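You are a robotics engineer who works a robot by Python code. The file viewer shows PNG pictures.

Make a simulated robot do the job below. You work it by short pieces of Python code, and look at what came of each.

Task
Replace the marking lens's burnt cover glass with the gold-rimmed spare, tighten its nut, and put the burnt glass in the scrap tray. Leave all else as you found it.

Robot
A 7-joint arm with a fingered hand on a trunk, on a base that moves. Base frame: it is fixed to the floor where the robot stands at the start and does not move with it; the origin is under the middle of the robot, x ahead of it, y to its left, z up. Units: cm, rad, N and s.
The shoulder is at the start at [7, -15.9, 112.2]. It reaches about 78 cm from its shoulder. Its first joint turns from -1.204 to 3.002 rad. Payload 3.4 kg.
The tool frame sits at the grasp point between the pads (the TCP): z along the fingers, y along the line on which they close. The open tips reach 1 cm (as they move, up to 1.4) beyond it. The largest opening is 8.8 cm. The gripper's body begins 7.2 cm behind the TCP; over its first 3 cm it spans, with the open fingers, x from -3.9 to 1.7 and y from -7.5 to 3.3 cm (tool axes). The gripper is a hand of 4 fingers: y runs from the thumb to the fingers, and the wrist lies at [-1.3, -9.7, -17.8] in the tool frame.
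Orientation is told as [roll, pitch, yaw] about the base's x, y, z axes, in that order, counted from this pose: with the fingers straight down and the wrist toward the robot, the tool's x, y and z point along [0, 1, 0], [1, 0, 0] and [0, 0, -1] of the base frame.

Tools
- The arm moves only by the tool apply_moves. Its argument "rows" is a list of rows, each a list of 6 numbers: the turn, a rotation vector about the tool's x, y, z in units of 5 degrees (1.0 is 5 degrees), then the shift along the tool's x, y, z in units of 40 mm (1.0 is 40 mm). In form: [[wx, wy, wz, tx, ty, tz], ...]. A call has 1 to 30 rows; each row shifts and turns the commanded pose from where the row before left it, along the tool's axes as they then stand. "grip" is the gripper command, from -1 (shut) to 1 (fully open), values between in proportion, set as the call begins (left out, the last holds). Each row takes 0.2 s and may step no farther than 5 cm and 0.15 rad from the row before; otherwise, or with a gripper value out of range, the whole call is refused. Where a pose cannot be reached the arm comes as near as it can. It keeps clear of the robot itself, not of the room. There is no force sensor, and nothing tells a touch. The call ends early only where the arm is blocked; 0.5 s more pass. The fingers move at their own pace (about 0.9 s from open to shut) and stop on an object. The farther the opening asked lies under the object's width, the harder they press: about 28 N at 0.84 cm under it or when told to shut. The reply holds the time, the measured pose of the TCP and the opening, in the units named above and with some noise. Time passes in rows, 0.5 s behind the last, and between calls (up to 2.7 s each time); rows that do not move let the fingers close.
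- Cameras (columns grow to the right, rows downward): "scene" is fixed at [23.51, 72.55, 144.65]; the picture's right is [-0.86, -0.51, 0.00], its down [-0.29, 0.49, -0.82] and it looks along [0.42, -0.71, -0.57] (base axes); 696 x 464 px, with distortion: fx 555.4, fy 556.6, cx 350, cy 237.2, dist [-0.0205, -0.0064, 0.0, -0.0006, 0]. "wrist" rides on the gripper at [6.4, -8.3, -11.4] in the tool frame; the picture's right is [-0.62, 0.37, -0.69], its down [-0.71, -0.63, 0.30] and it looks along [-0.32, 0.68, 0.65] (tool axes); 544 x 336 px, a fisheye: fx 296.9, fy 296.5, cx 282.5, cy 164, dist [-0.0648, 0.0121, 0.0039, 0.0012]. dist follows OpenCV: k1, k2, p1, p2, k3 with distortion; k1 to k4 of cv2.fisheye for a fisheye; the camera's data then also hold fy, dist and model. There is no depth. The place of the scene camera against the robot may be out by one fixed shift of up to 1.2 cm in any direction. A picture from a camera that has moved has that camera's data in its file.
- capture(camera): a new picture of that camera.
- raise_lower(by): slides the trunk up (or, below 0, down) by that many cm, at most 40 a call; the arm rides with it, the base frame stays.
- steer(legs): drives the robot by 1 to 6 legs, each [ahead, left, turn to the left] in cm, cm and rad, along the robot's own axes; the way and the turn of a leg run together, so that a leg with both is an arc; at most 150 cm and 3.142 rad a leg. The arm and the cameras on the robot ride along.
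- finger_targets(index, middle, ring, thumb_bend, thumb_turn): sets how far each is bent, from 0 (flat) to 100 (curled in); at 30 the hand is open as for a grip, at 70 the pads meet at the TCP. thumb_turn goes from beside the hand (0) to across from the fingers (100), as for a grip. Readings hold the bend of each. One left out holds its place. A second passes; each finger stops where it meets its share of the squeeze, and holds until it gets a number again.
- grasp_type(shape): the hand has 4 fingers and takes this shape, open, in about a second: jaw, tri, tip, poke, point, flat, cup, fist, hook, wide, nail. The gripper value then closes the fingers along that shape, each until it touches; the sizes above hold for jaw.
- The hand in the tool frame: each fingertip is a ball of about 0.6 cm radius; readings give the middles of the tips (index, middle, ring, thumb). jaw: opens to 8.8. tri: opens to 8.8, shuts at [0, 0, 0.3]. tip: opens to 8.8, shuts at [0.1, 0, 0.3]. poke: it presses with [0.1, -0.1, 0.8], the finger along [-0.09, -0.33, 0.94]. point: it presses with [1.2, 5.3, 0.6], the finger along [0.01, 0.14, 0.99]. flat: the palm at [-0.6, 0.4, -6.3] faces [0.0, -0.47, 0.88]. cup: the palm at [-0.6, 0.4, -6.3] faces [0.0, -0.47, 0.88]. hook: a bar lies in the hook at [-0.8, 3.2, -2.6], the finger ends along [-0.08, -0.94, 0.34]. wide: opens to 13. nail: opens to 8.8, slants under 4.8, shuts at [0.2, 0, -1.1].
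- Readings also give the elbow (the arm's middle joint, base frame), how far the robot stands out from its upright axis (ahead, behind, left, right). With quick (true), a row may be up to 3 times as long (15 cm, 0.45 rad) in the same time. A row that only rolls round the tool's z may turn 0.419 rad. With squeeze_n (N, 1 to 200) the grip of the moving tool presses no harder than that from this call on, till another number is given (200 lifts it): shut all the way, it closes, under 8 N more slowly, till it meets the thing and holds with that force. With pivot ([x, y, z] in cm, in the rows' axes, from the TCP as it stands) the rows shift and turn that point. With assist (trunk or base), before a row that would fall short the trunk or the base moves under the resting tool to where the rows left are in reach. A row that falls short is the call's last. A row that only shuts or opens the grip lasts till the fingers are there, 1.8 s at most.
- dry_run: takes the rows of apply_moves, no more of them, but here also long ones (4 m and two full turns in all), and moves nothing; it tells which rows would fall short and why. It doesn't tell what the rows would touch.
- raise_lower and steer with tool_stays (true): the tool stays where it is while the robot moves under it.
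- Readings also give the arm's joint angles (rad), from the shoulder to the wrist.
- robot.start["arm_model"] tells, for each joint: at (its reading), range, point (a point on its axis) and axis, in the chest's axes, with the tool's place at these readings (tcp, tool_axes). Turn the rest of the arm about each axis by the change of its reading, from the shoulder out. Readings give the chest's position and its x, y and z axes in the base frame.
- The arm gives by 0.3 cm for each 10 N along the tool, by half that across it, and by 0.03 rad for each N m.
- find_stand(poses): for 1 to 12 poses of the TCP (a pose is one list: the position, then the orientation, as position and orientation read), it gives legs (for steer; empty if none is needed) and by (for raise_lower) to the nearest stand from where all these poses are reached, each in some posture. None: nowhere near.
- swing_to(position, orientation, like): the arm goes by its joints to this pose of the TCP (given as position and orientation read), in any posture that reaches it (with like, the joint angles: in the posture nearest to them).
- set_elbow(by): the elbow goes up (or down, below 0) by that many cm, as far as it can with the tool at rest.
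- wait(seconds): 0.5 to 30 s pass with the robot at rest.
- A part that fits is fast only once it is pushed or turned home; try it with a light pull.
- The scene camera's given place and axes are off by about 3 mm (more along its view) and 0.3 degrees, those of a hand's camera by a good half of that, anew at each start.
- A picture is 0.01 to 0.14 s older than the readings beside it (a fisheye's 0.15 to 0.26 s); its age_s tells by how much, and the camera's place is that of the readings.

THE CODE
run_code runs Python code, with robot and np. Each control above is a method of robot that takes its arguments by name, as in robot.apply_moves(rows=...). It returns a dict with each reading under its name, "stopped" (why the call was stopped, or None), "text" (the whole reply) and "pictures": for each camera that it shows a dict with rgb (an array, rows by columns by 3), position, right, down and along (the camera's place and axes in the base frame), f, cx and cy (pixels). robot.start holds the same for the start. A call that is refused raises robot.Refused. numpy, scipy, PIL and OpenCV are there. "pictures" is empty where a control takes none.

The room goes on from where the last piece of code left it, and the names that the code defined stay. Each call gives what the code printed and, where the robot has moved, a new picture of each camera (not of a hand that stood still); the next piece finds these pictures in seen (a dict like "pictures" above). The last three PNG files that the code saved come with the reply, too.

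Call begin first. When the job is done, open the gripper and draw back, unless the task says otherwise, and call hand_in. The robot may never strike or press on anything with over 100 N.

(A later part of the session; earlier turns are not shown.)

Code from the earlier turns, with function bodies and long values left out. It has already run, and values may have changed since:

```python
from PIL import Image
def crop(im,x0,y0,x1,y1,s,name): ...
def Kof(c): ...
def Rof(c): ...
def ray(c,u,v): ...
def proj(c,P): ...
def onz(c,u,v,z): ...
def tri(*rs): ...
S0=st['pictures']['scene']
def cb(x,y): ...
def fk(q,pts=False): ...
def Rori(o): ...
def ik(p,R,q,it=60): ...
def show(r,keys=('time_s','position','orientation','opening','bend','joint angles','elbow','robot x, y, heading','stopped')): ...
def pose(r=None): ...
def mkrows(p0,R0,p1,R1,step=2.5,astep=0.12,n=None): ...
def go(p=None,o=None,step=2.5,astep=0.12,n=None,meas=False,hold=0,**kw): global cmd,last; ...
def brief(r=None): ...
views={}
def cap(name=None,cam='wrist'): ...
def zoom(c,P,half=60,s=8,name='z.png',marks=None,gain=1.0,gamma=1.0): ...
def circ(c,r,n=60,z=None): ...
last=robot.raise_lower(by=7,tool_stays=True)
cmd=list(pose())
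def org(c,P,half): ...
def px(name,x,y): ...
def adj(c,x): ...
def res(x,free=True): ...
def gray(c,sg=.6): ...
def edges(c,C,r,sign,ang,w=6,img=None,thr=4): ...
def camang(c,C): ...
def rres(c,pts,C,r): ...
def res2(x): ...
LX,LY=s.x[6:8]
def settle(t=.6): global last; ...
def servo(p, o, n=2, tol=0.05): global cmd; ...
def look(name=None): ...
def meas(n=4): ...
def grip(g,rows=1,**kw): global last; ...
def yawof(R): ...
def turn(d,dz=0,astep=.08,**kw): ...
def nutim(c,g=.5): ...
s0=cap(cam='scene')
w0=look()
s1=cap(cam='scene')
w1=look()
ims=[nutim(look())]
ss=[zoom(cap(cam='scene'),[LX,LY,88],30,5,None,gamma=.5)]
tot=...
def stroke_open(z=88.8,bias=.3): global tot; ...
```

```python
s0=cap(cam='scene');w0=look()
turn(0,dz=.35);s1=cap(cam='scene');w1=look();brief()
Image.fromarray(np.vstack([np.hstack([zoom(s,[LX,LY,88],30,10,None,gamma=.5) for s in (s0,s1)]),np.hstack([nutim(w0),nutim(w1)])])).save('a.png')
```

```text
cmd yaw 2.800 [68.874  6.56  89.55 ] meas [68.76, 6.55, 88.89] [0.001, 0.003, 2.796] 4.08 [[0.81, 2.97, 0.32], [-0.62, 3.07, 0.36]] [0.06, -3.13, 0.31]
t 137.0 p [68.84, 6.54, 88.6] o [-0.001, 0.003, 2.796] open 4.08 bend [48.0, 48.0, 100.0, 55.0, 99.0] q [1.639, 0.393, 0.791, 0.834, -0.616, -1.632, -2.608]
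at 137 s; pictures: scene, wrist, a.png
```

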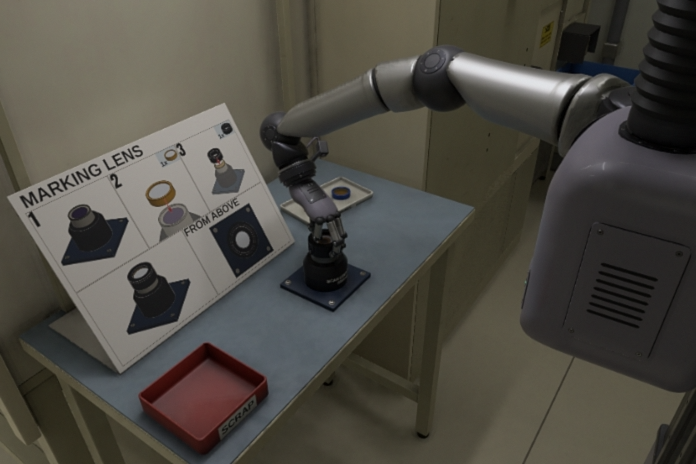

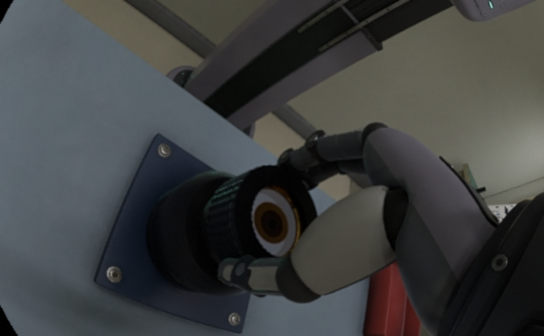

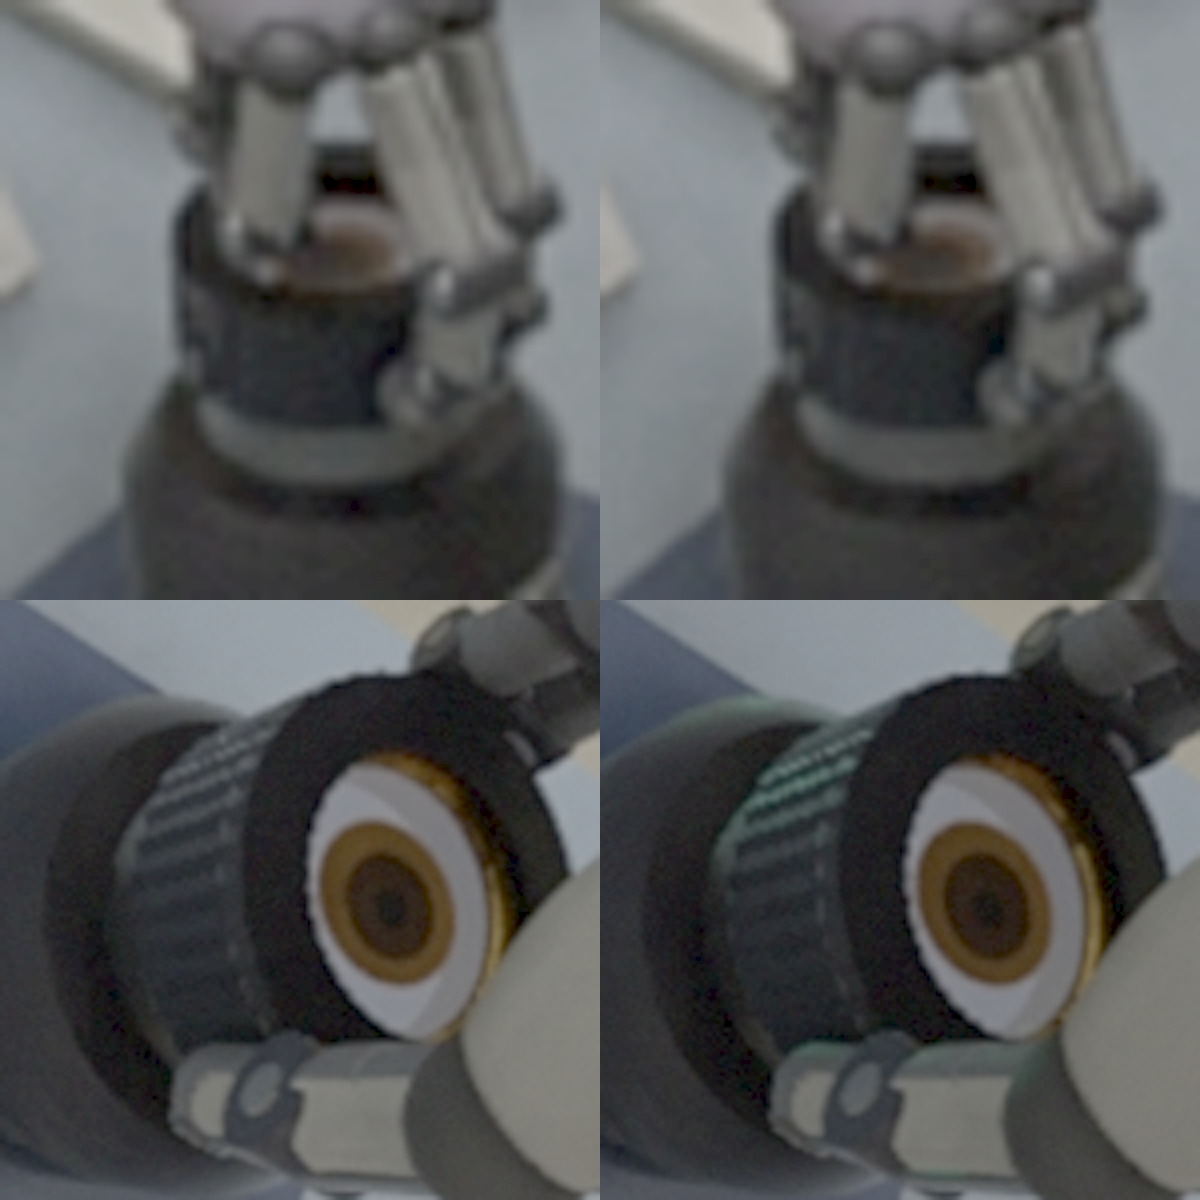

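```python
last['position'][2]=88.85
stroke_open(z=88.9)
```

```text
grip 0.9 open 7.86 [33.0, 32.0, 96.0, 35.0, 97.0] [[0.74, 4.8, 0.38], [-0.65, 4.8, 0.28], [-2.09, -0.58, -4.73], [-0.04, -4.85, 0.19]] [68.87, 6.58, 88.54] [0.0, 0.007, 2.798] 
t 144.2 p [68.79, 6.52, 88.54] o [0.004, -0.007, 0.102] open 7.82 bend [33.0, 32.0, 95.0, 35.0, 97.0] q [2.213, 0.408, 0.115, 1.958, 0.148, 0.374, -0.623] 
grip 0.55 open 6.86 [39.0, 39.0, 95.0, 39.0, 99.0] [[0.74, 3.92, 0.27], [-0.7, 3.94, 0.44], [-2.12, -0.66, -4.61], [-0.06, -4.14, 0.25]] [68.79, 6.53, 88.54] [0.004, -0.007, 0.102] 
grip -1 open 4.27 [47.0, 47.0, 99.0, 55.0, 100.0] [[0.76, 3.17, 0.27], [-0.73, 3.18, 0.27], [-2.09, -0.56, -5.11], [0.02, -3.04, 0.31]] [68.8, 6.49, 88.54] [0.006, -0.008, 0.105] 
cmd yaw 0.100 [68.874  6.56  89.2  ] meas [68.81, 6.49, 88.57] [0.006, -0.003, 0.102] 4.25 [[0.76, 3.17, 0.27], [-0.82, 3.11, 0.3]] [0.02, -3.04, 0.31]
cmd yaw 0.650 [68.874  6.56  89.22 ] meas [68.83, 6.59, 88.57] [0.001, -0.003, 0.647] 4.15 [[0.76, 3.17, 0.27], [-0.82, 3.11, 0.3]] [0.08, -3.09, 0.25]
tot 11.390000000000002
cmd yaw 1.200 [68.874  6.56  89.24 ] meas [68.84, 6.6, 88.56] [-0.005, -0.003, 1.199] 4.18 [[0.67, 3.02, 0.3], [-0.72, 3.05, 0.28]] [-0.01, -3.08, 0.23]
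tot 11.940000000000003
cmd yaw 1.750 [68.874  6.56  89.26 ] meas [68.84, 6.58, 88.58] [-0.003, -0.002, 1.746] 4.18 [[0.67, 3.02, 0.3], [-0.72, 3.05, 0.28]] [-0.01, -3.08, 0.23]
tot 12.490000000000004
cmd yaw 2.300 [68.874  6.56  89.28 ] meas [68.86, 6.57, 88.59] [-0.002, -0.003, 2.292] 4.11 [[0.84, 3.07, 0.24], [-0.72, 3.05, 0.28]] [-0.01, -3.08, 0.23]
tot 13.040000000000004
cmd yaw 2.800 [68.874  6.56  89.3  ] meas [68.84, 6.54, 88.62] [-0.002, -0.002, 2.791] 4.09 [[0.87, 3.01, 0.34], [-0.78, 3.1, 0.26]] [-0.05, -3.13, 0.23]
tot 13.540000000000004
at 160 s; pictures: scene, wrist, a.png
```

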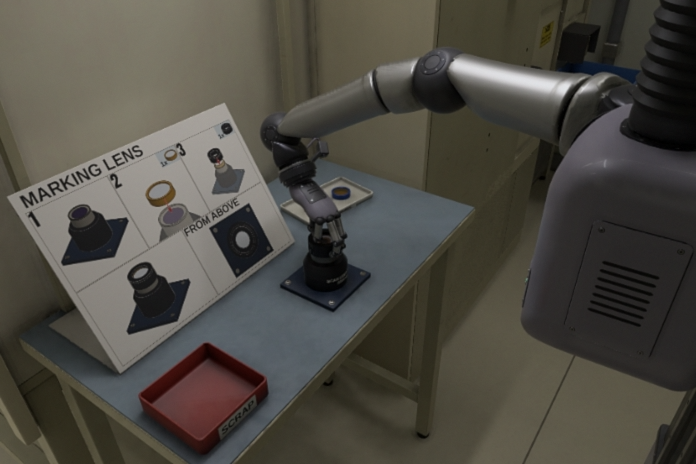

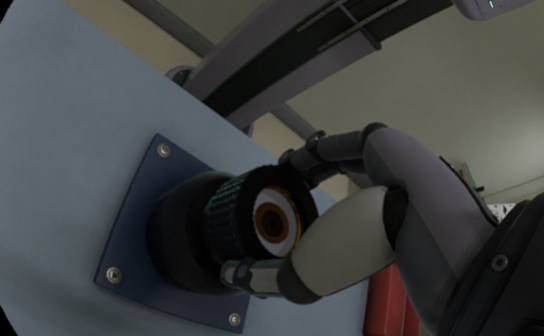

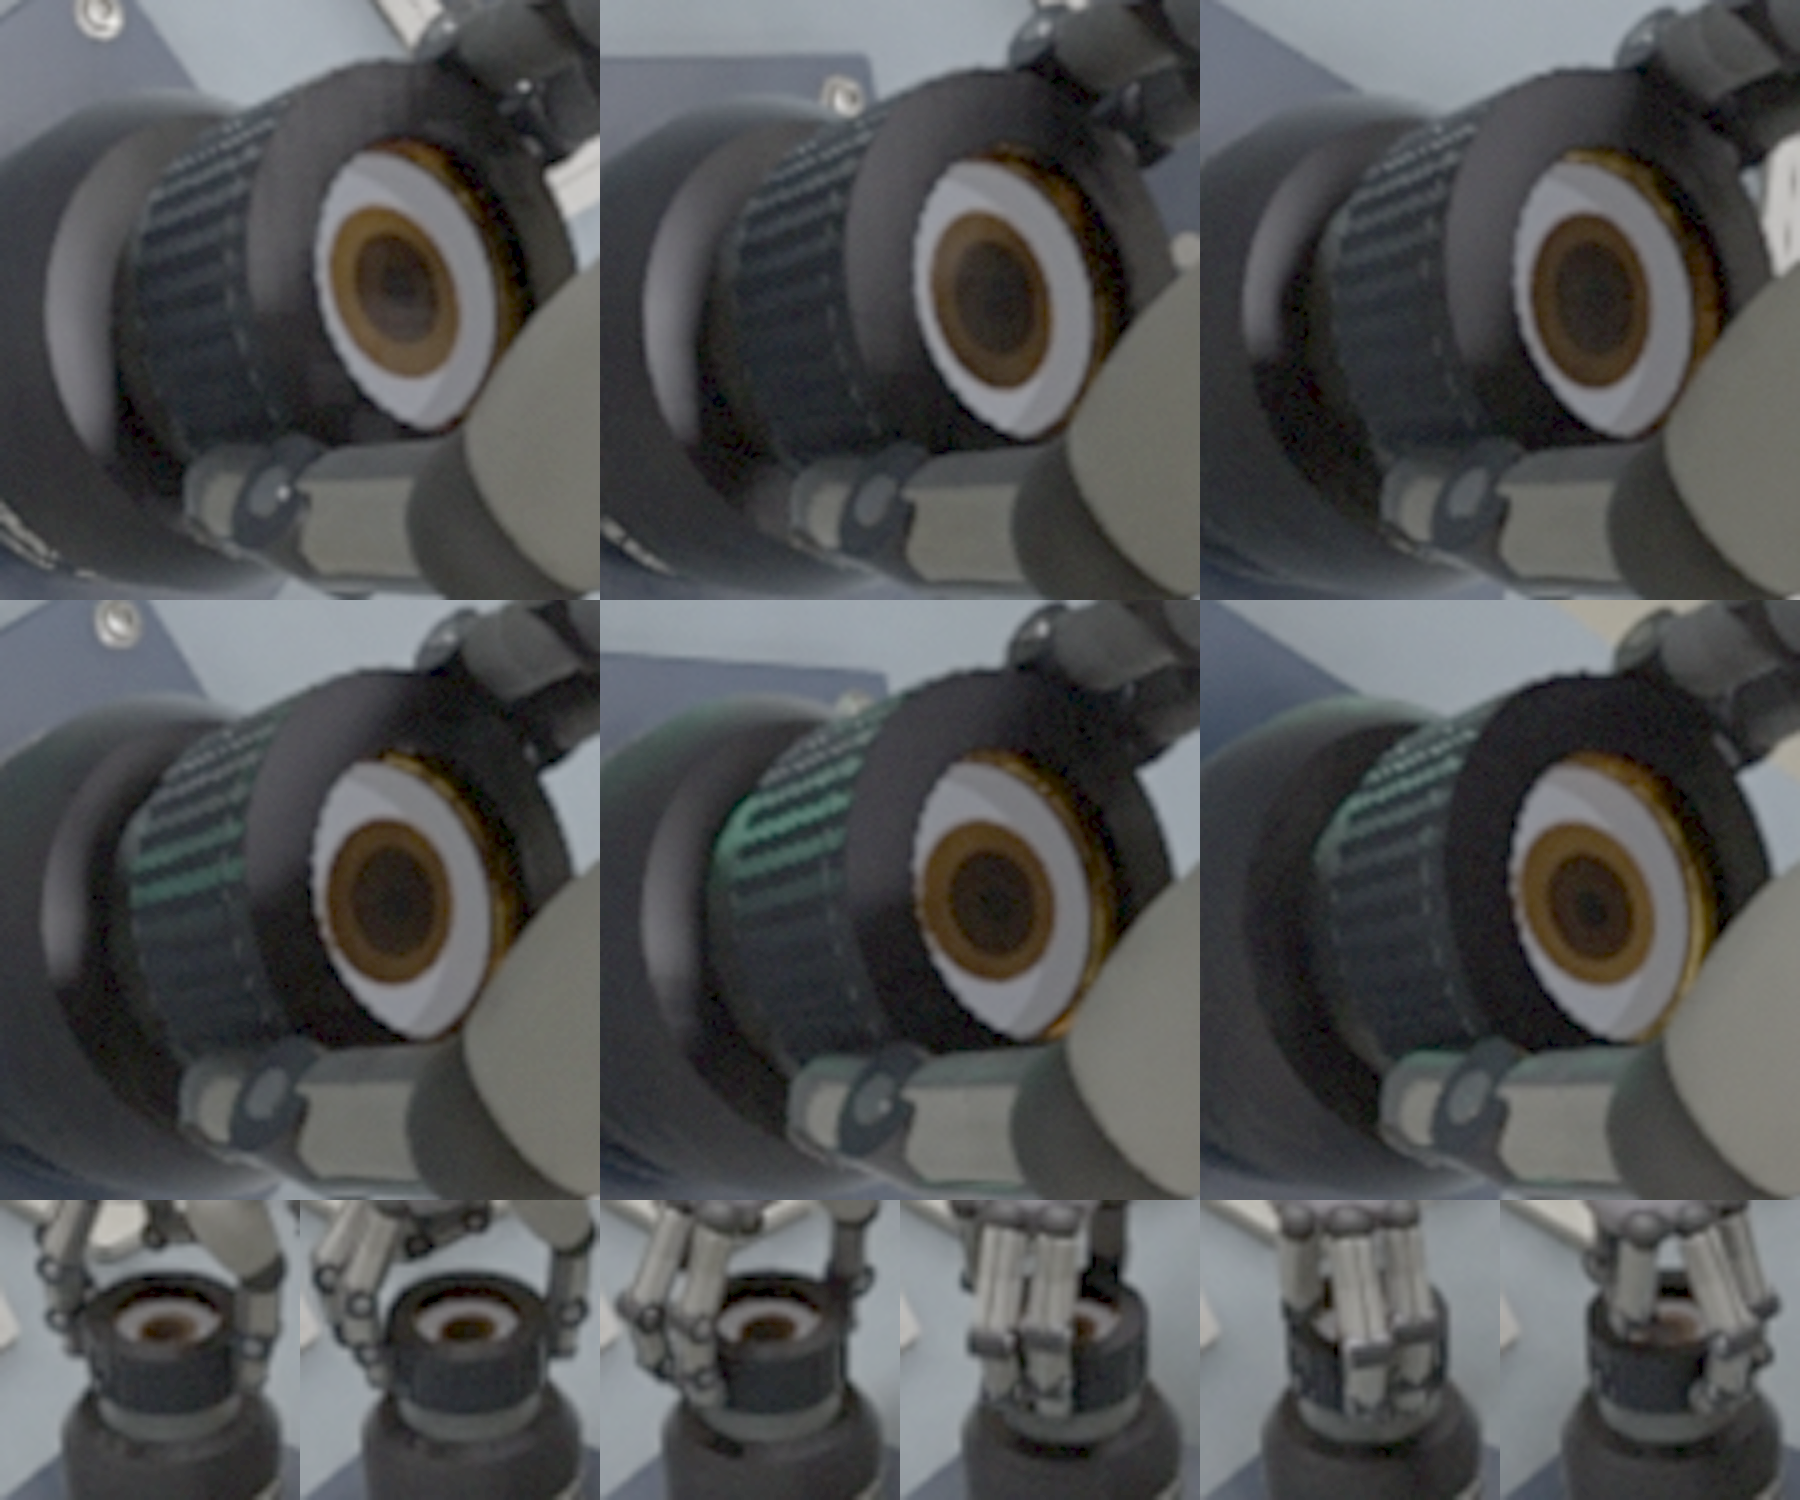

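```python
s0=cap(cam='scene');w0=look()
turn(0,dz=.3);s1=cap(cam='scene');w1=look();brief()
Image.fromarray(np.vstack([np.hstack([zoom(s,[LX,LY,88],30,10,None,gamma=.5) for s in (S0,s0,s1)]),np.hstack([nutim(views['g1']),nutim(w0),nutim(w1)])])).save('a.png')
```

```text
cmd yaw 2.800 [68.874  6.56  89.6  ] meas [68.9, 6.47, 88.83] [-0.001, -0.002, 2.793] 4.1 [[0.7, 2.99, 0.31], [-0.63, 3.15, 0.28]] [-0.05, -3.13, 0.23]
t 161.4 p [68.9, 6.46, 88.85] o [-0.001, 0.0, 2.793] open 4.13 bend [48.0, 48.0, 100.0, 55.0, 100.0] q [1.616, 0.394, 0.819, 0.813, -0.635, -1.642, -2.609]
at 161 s; pictures: scene, wrist, a.png
```

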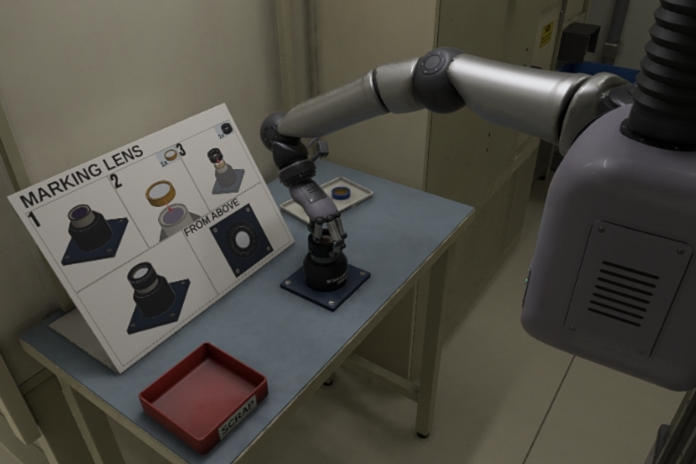

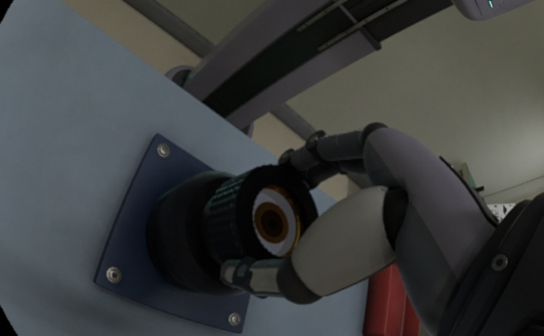

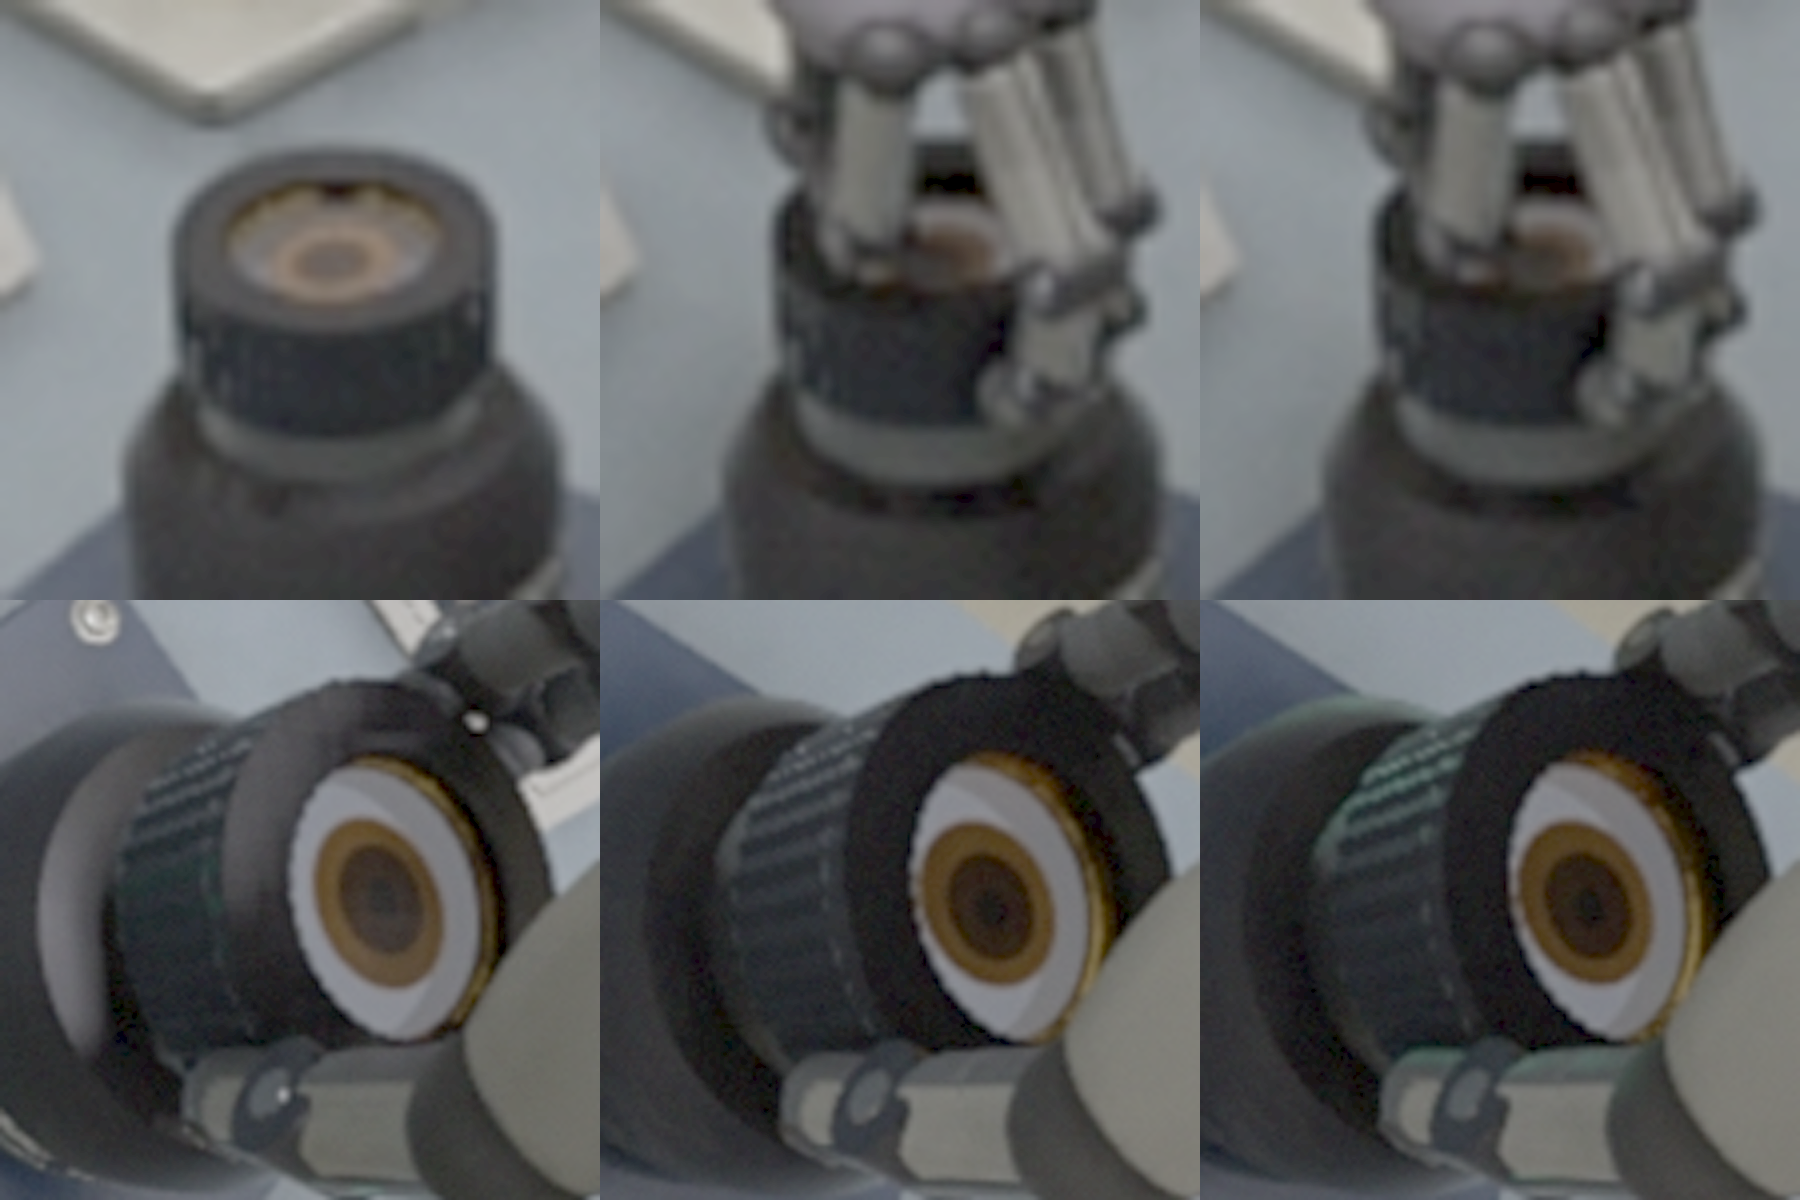

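```python
last['position'][2]=89.05
stroke_open(z=89.15,bias=.3)
```

```text
grip 0.9 open 8.03 [33.0, 32.0, 95.0, 34.0, 98.0] [[0.73, 4.79, 0.29], [-0.67, 4.78, 0.4], [-2.14, -0.57, -4.7], [0.05, -4.78, 0.23]] [68.94, 6.75, 88.6] [-0.001, 0.002, 2.791] 
t 170.5 p [68.74, 6.54, 88.65] o [0.004, -0.006, 0.097] open 8.03 bend [33.0, 32.0, 95.0, 34.0, 98.0] q [2.224, 0.393, 0.105, 1.962, 0.14, 0.37, -0.597] 
grip 0.55 open 7.01 [39.0, 38.0, 95.0, 39.0, 99.0] [[0.64, 3.93, 0.35], [-0.81, 4.13, 0.41], [-2.14, -0.57, -4.7], [0.04, -4.1, 0.3]] [68.75, 6.55, 88.67] [0.003, -0.007, 0.098] 
grip -1 open 4.37 [46.0, 46.0, 100.0, 55.0, 100.0] [[0.71, 3.24, 0.39], [-0.78, 3.2, 0.3], [-2.13, -0.57, -5.27], [-0.02, -2.97, 0.13]] [68.73, 6.57, 88.65] [0.003, -0.007, 0.1] 
cmd yaw 0.100 [68.874  6.56  89.45 ] meas [68.74, 6.56, 88.69] [0.004, -0.004, 0.1] 4.35 [[0.71, 3.24, 0.39], [-0.78, 3.2, 0.3]] [-0.02, -2.97, 0.13]
cmd yaw 0.650 [68.874  6.56  89.47 ] meas [68.88, 6.49, 88.73] [0.0, -0.002, 0.642] 4.29 [[0.69, 3.2, 0.45], [-0.83, 3.2, 0.32]] [0.05, -3.04, 0.36]
tot 14.090000000000005
cmd yaw 1.200 [68.874  6.56  89.49 ] meas [68.88, 6.48, 88.75] [-0.008, -0.006, 1.194] 4.24 [[0.69, 3.2, 0.45], [-0.85, 3.2, 0.38]] [0.01, -3.0, 0.26]
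tot 14.640000000000006
cmd yaw 1.750 [68.874  6.56  89.51 ] meas [68.93, 6.52, 88.75] [-0.007, 0.001, 1.743] 4.2 [[0.72, 3.13, 0.35], [-0.77, 3.08, 0.21]] [0.02, -3.1, 0.14]
tot 15.190000000000007
cmd yaw 2.300 [68.874  6.56  89.53 ] meas [68.89, 6.62, 88.65] [-0.008, -0.001, 2.293] 4.2 [[0.72, 3.13, 0.35], [-0.77, 3.08, 0.21]] [0.02, -3.1, 0.14]
tot 15.740000000000007
cmd yaw 2.800 [68.874  6.56  89.55 ] meas [68.93, 6.66, 88.67] [-0.003, 0.002, 2.787] 4.2 [[0.62, 3.03, 0.28], [-0.77, 3.08, 0.21]] [0.12, -3.03, 0.27]
tot 16.24000000000001
at 187 s; pictures: scene, wrist, a.png
```

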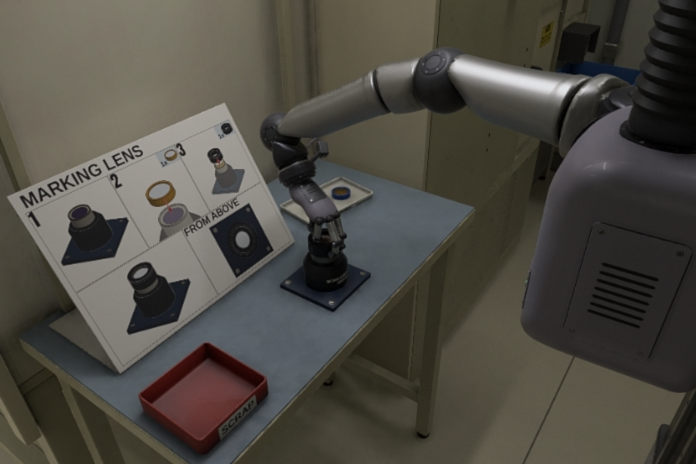

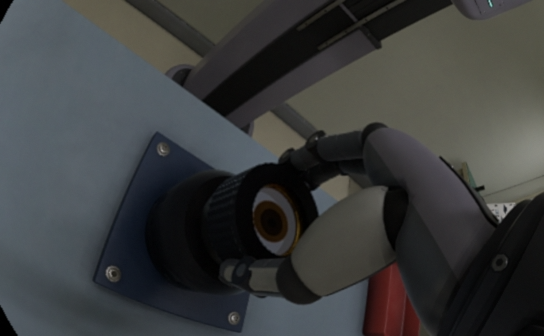

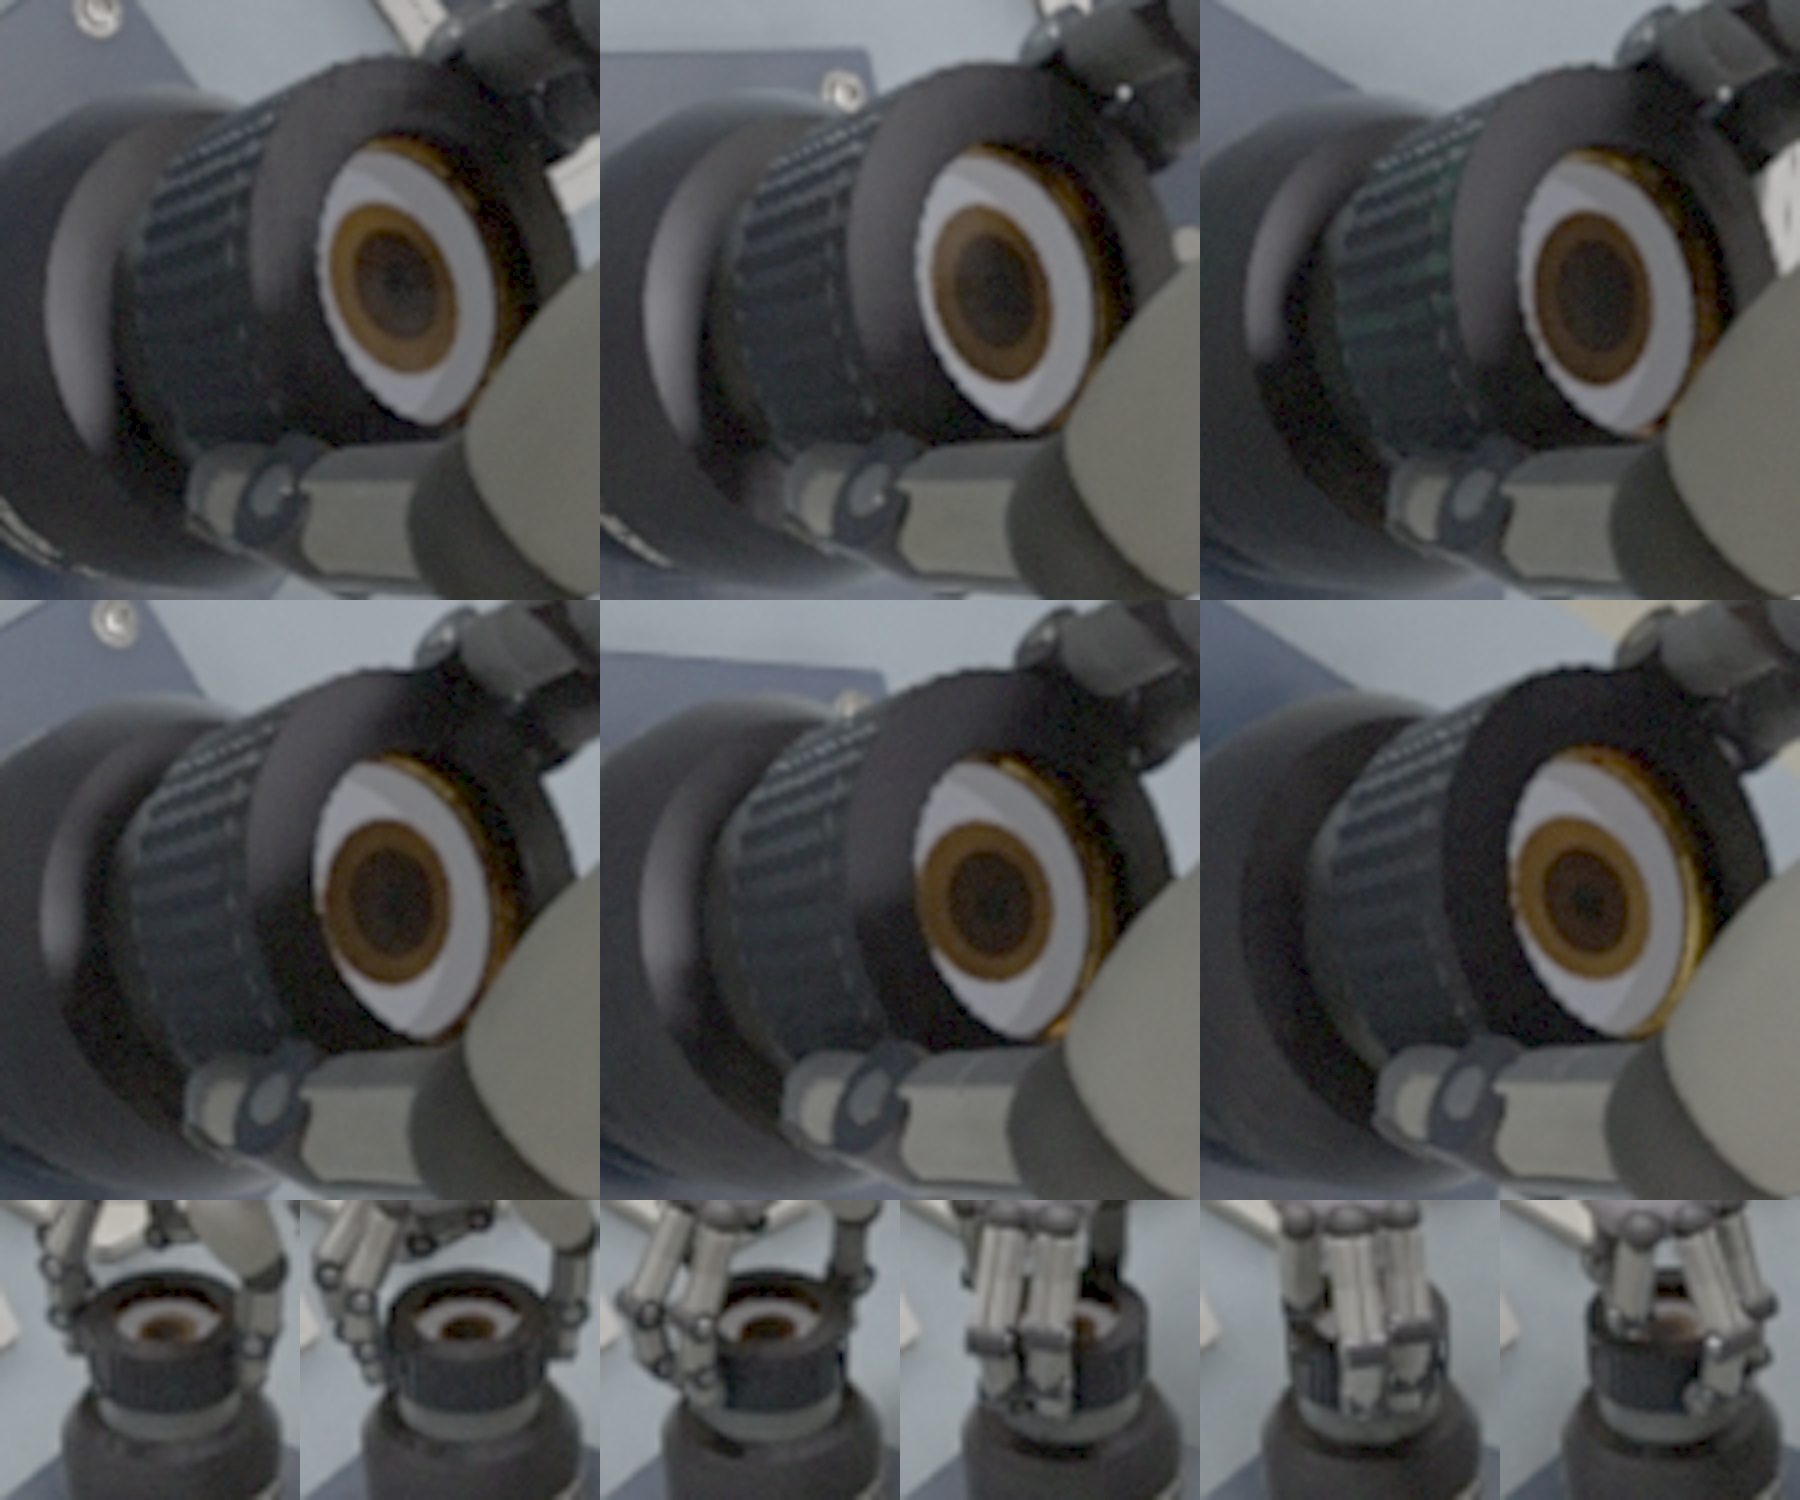

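```python
s0=cap(cam='scene');w0=look();brief()
go(cmd[0]+[0,0,.6],n=3,hold=2);brief();print(last['text']);s1=cap(cam='scene');w1=look();brief()
Image.fromarray(np.vstack([np.hstack([zoom(s,[LX,LY,88],30,10,None,gamma=.5) for s in (S0,s0,s1)]),np.hstack([nutim(views['g1']),nutim(w0),nutim(w1)])])).save('a.png')
```

```text
t 187.2 p [68.93, 6.66, 88.67] o [-0.003, 0.004, 2.791] open 4.2 bend [47.0, 48.0, 100.0, 55.0, 99.0] q [1.621, 0.398, 0.826, 0.824, -0.641, -1.641, -2.599] 
t 188.3 p [68.94, 6.58, 88.8] o [-0.001, 0.002, 2.791] open 4.19 bend [47.0, 47.0, 100.0, 55.0, 100.0] q [1.634, 0.408, 0.824, 0.846, -0.641, -1.634, -2.592] 
time_s: 188.3
position: [68.94, 6.58, 88.8]
orientation: [-0.001, 0.002, 2.791]
opening: 4.19
shape: tri
bend: [47.0, 47.0, 100.0, 55.0, 100.0]
fingertips: [[0.81, 3.06, 0.44], [-0.69, 3.06, 0.36], [-2.07, -0.35, -5.51], [0.03, -3.08, 0.2]]
joint angles: [1.634, 0.408, 0.824, 0.846, -0.641, -1.634, -2.592]
elbow: [51.78, -0.26, 118.94]
joints allow a turn about the tool's z of: [3.316, -0.698]
trunk travel left (down, up): [-81.3, 2.7]
robot x, y, heading: [17.9, 24.54, -0.002]
stands out: [65.5, 23.2, 24.8, 32.5]
chest position: [18.52, 24.39, 119.2]
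chest axes: [[1.0, 0.0013, -0.0035], [-0.0013, 1.0, 0.0022], [0.0036, -0.0022, 1.0]]
t 188.9 p [68.94, 6.57, 88.81] o [-0.001, 0.002, 2.789] open 4.19 bend [47.0, 47.0, 100.0, 55.0, 100.0] q [1.634, 0.408, 0.824, 0.846, -0.641, -1.634, -2.592]
at 189 s; pictures: scene, wrist, a.png
```

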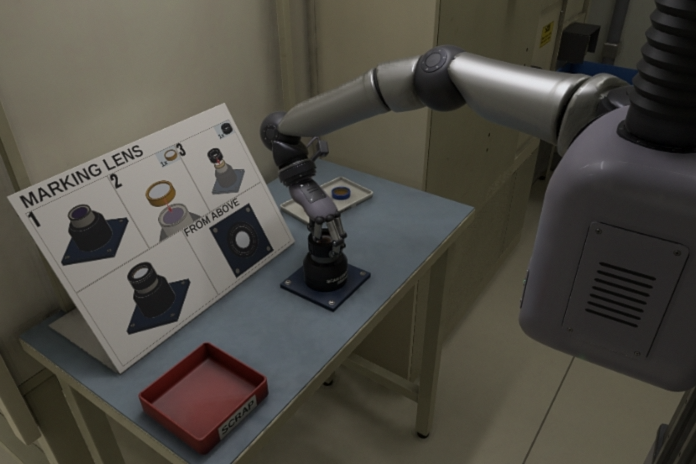

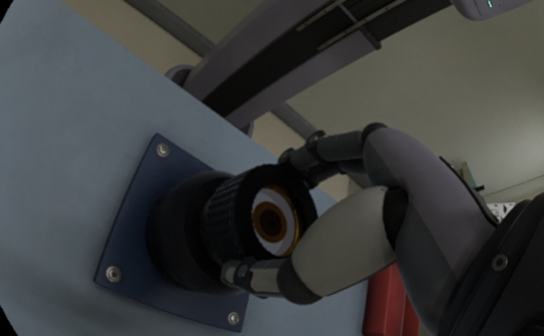

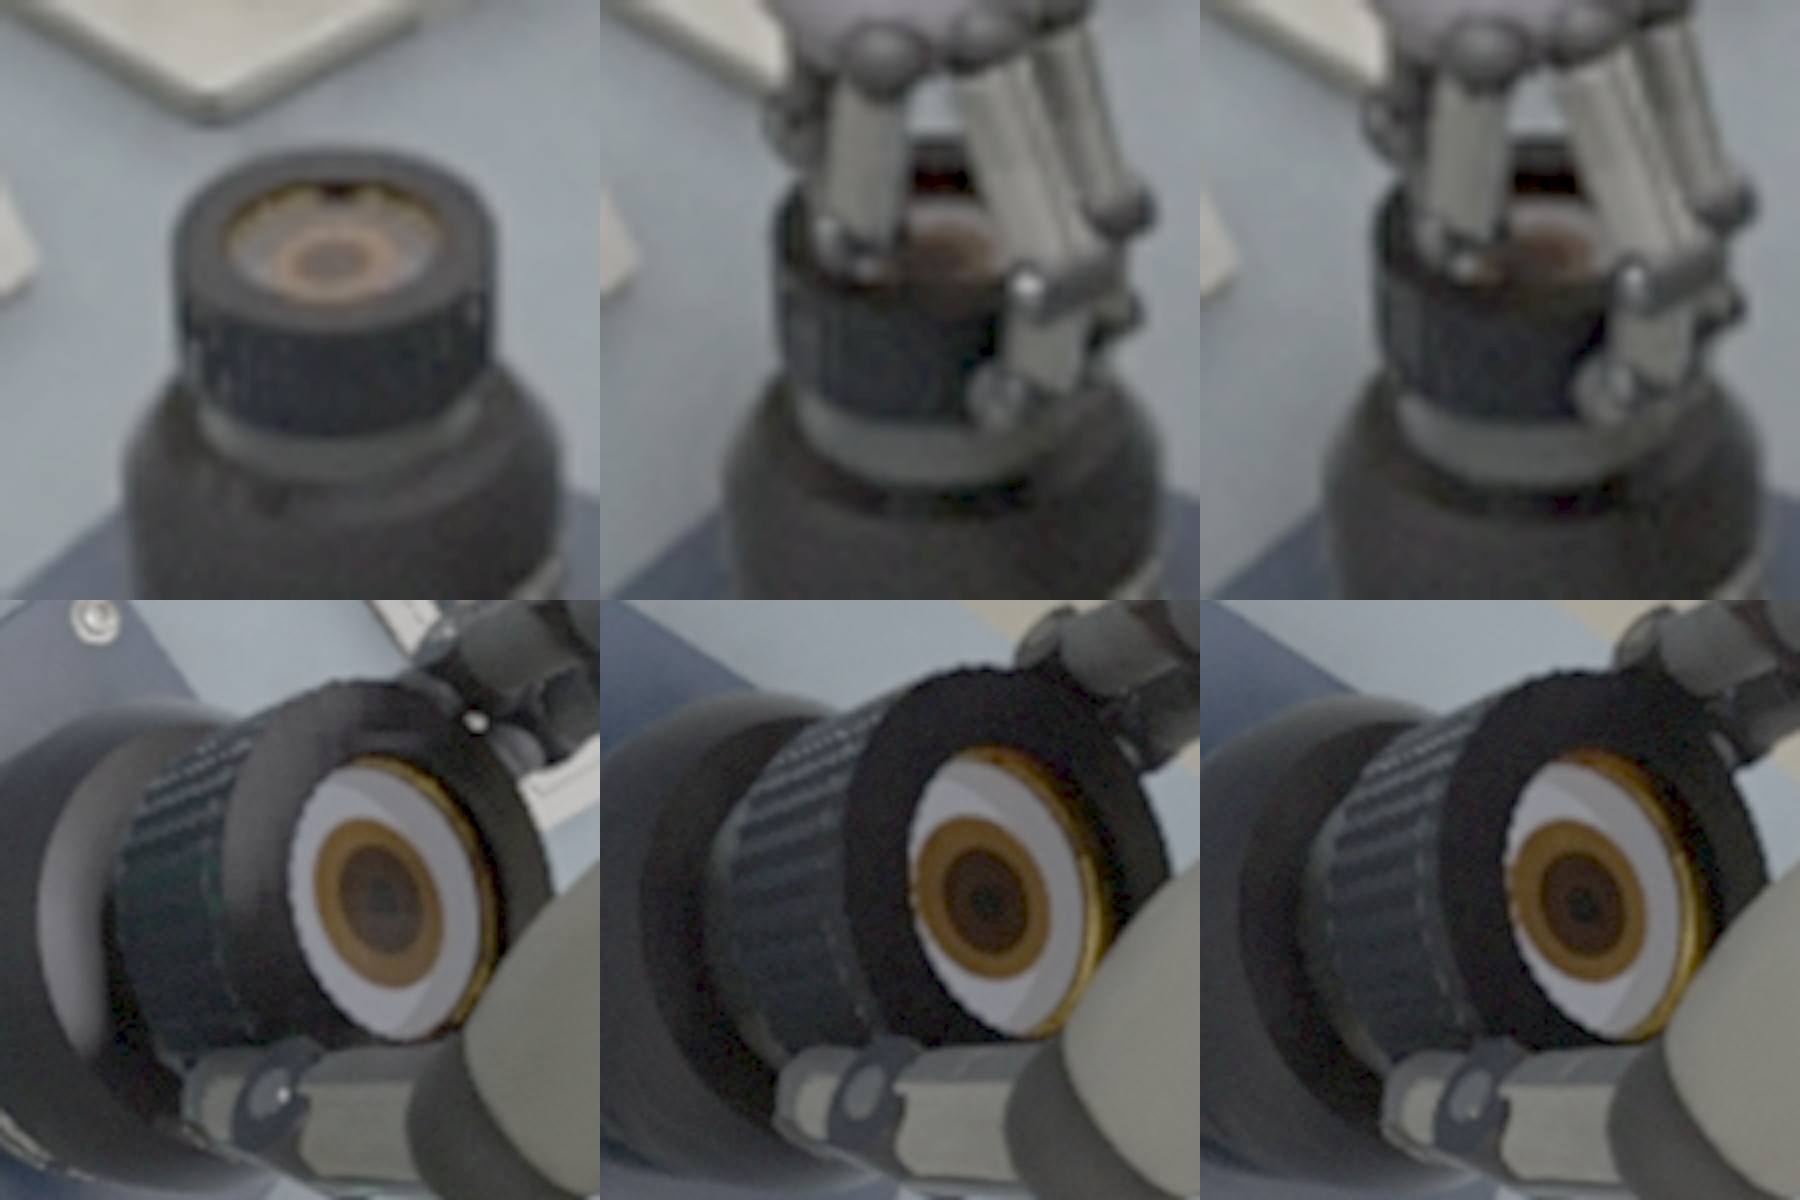

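```python
def chest(): return last['chest axes'][0][2],last['chest axes'][1][2]
def stroke_open2(z=88.8,bias=.35,relax=0):
    global tot,cmd
    go(cmd[0]-[0,0,relax]);print('relaxed',last['position'],chest())
    grip(0.9,rows=4)
    cmd=[pose()[0],Rori([0,0,last['orientation'][2]])]
    go([LX,LY,z],0.1,astep=.12,hold=1);brief();print(chest())
    grip(0.55);grip(-1,rows=4)
    z0=last['position'][2]
    ims=[nutim(look())];ss=[zoom(cap(cam='scene'),[LX,LY,88],30,5,None,gamma=.5)]
    for i,d in enumerate((.55,.55,.55,.55,.5)):
        turn(d,dz=0.015+bias*(i==0),astep=.1);c=look();ims.append(nutim(c));tot+=d;print('   tot %.2f'%tot,chest());ss.append(zoom(cap(cam='scene'),[LX,LY,88],30,5,None,gamma=.5))
        if last['stopped']:break
    views['s%.0f'%tot]=c
    Image.fromarray(np.vstack([np.hstack(ims[:3]),np.hstack(ims[3:]),np.hstack(ss)])).save('a.png')
stroke_open2(z=88.9,relax=.8)
```

```text
relaxed [68.96, 6.42, 88.76] (-0.0018, 0.0017)
grip 0.9 open 8.46 [33.0, 32.0, 95.0, 33.0, 97.0] [[0.66, 4.47, 0.39], [-0.85, 4.77, 0.27], [-2.08, -0.59, -4.64], [-0.03, -4.94, 0.22]] [68.72, 6.54, 88.7] [-0.001, 0.006, 2.791] 
t 196.8 p [69.01, 6.79, 89.04] o [0.002, -0.008, 0.1] open 8.1 bend [33.0, 32.0, 95.0, 33.0, 97.0] q [2.218, 0.339, 0.079, 1.95, 0.058, 0.363, -0.469] 
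(-0.0007, 0.0011)
grip 0.55 open 7.01 [39.0, 39.0, 95.0, 38.0, 98.0] [[0.68, 4.05, 0.4], [-0.71, 3.95, 0.33], [-2.08, -0.59, -4.64], [0.02, -3.98, 0.24]] [69.01, 6.81, 89.04] [0.002, -0.008, 0.102] 
grip -1 open 4.25 [49.0, 48.0, 100.0, 50.0, 100.0] [[0.79, 2.91, 0.29], [-0.68, 2.96, 0.32], [-2.1, -0.63, -5.29], [0.02, -3.21, 0.27]] [69.02, 6.76, 88.95] [0.001, -0.004, 0.103] 
cmd yaw 0.650 [68.874  6.59  89.265] meas [68.96, 6.71, 89.04] [0.001, -0.005, 0.65] 4.18 [[0.79, 2.91, 0.29], [-0.72, 2.86, 0.27]] [0.04, -3.33, 0.27]
   tot 16.79 (-0.0013, 0.0013)
cmd yaw 1.200 [68.874  6.59  89.28 ] meas [68.8, 6.64, 88.99] [-0.001, -0.001, 1.201] 4.17 [[0.79, 2.91, 0.29], [-0.68, 2.98, 0.26]] [0.08, -3.38, 0.34]
   tot 17.34 (-0.0009, 0.0015)
cmd yaw 1.750 [68.874  6.59  89.295] meas [68.76, 6.73, 89.12] [-0.003, -0.003, 1.752] 4.18 [[0.69, 2.85, 0.42], [-0.68, 2.98, 0.26]] [0.06, -3.15, 0.33]
   tot 17.89 (-0.0003, 0.0016)
cmd yaw 2.300 [68.874  6.59  89.31 ] meas [68.77, 6.6, 88.99] [-0.002, -0.003, 2.301] 4.09 [[0.84, 2.84, 0.39], [-0.67, 2.97, 0.46]] [-0.01, -3.19, 0.25]
   tot 18.44 (-0.0002, 0.0017)
cmd yaw 2.800 [68.874  6.59  89.325] meas [68.81, 6.44, 89.1] [-0.001, -0.003, 2.799] 4.09 [[0.71, 2.84, 0.37], [-0.77, 3.05, 0.28]] [0.18, -3.18, 0.34]
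   tot 18.94 (-0.0003, 0.0019)
at 213 s; pictures: scene, wrist, a.png
```

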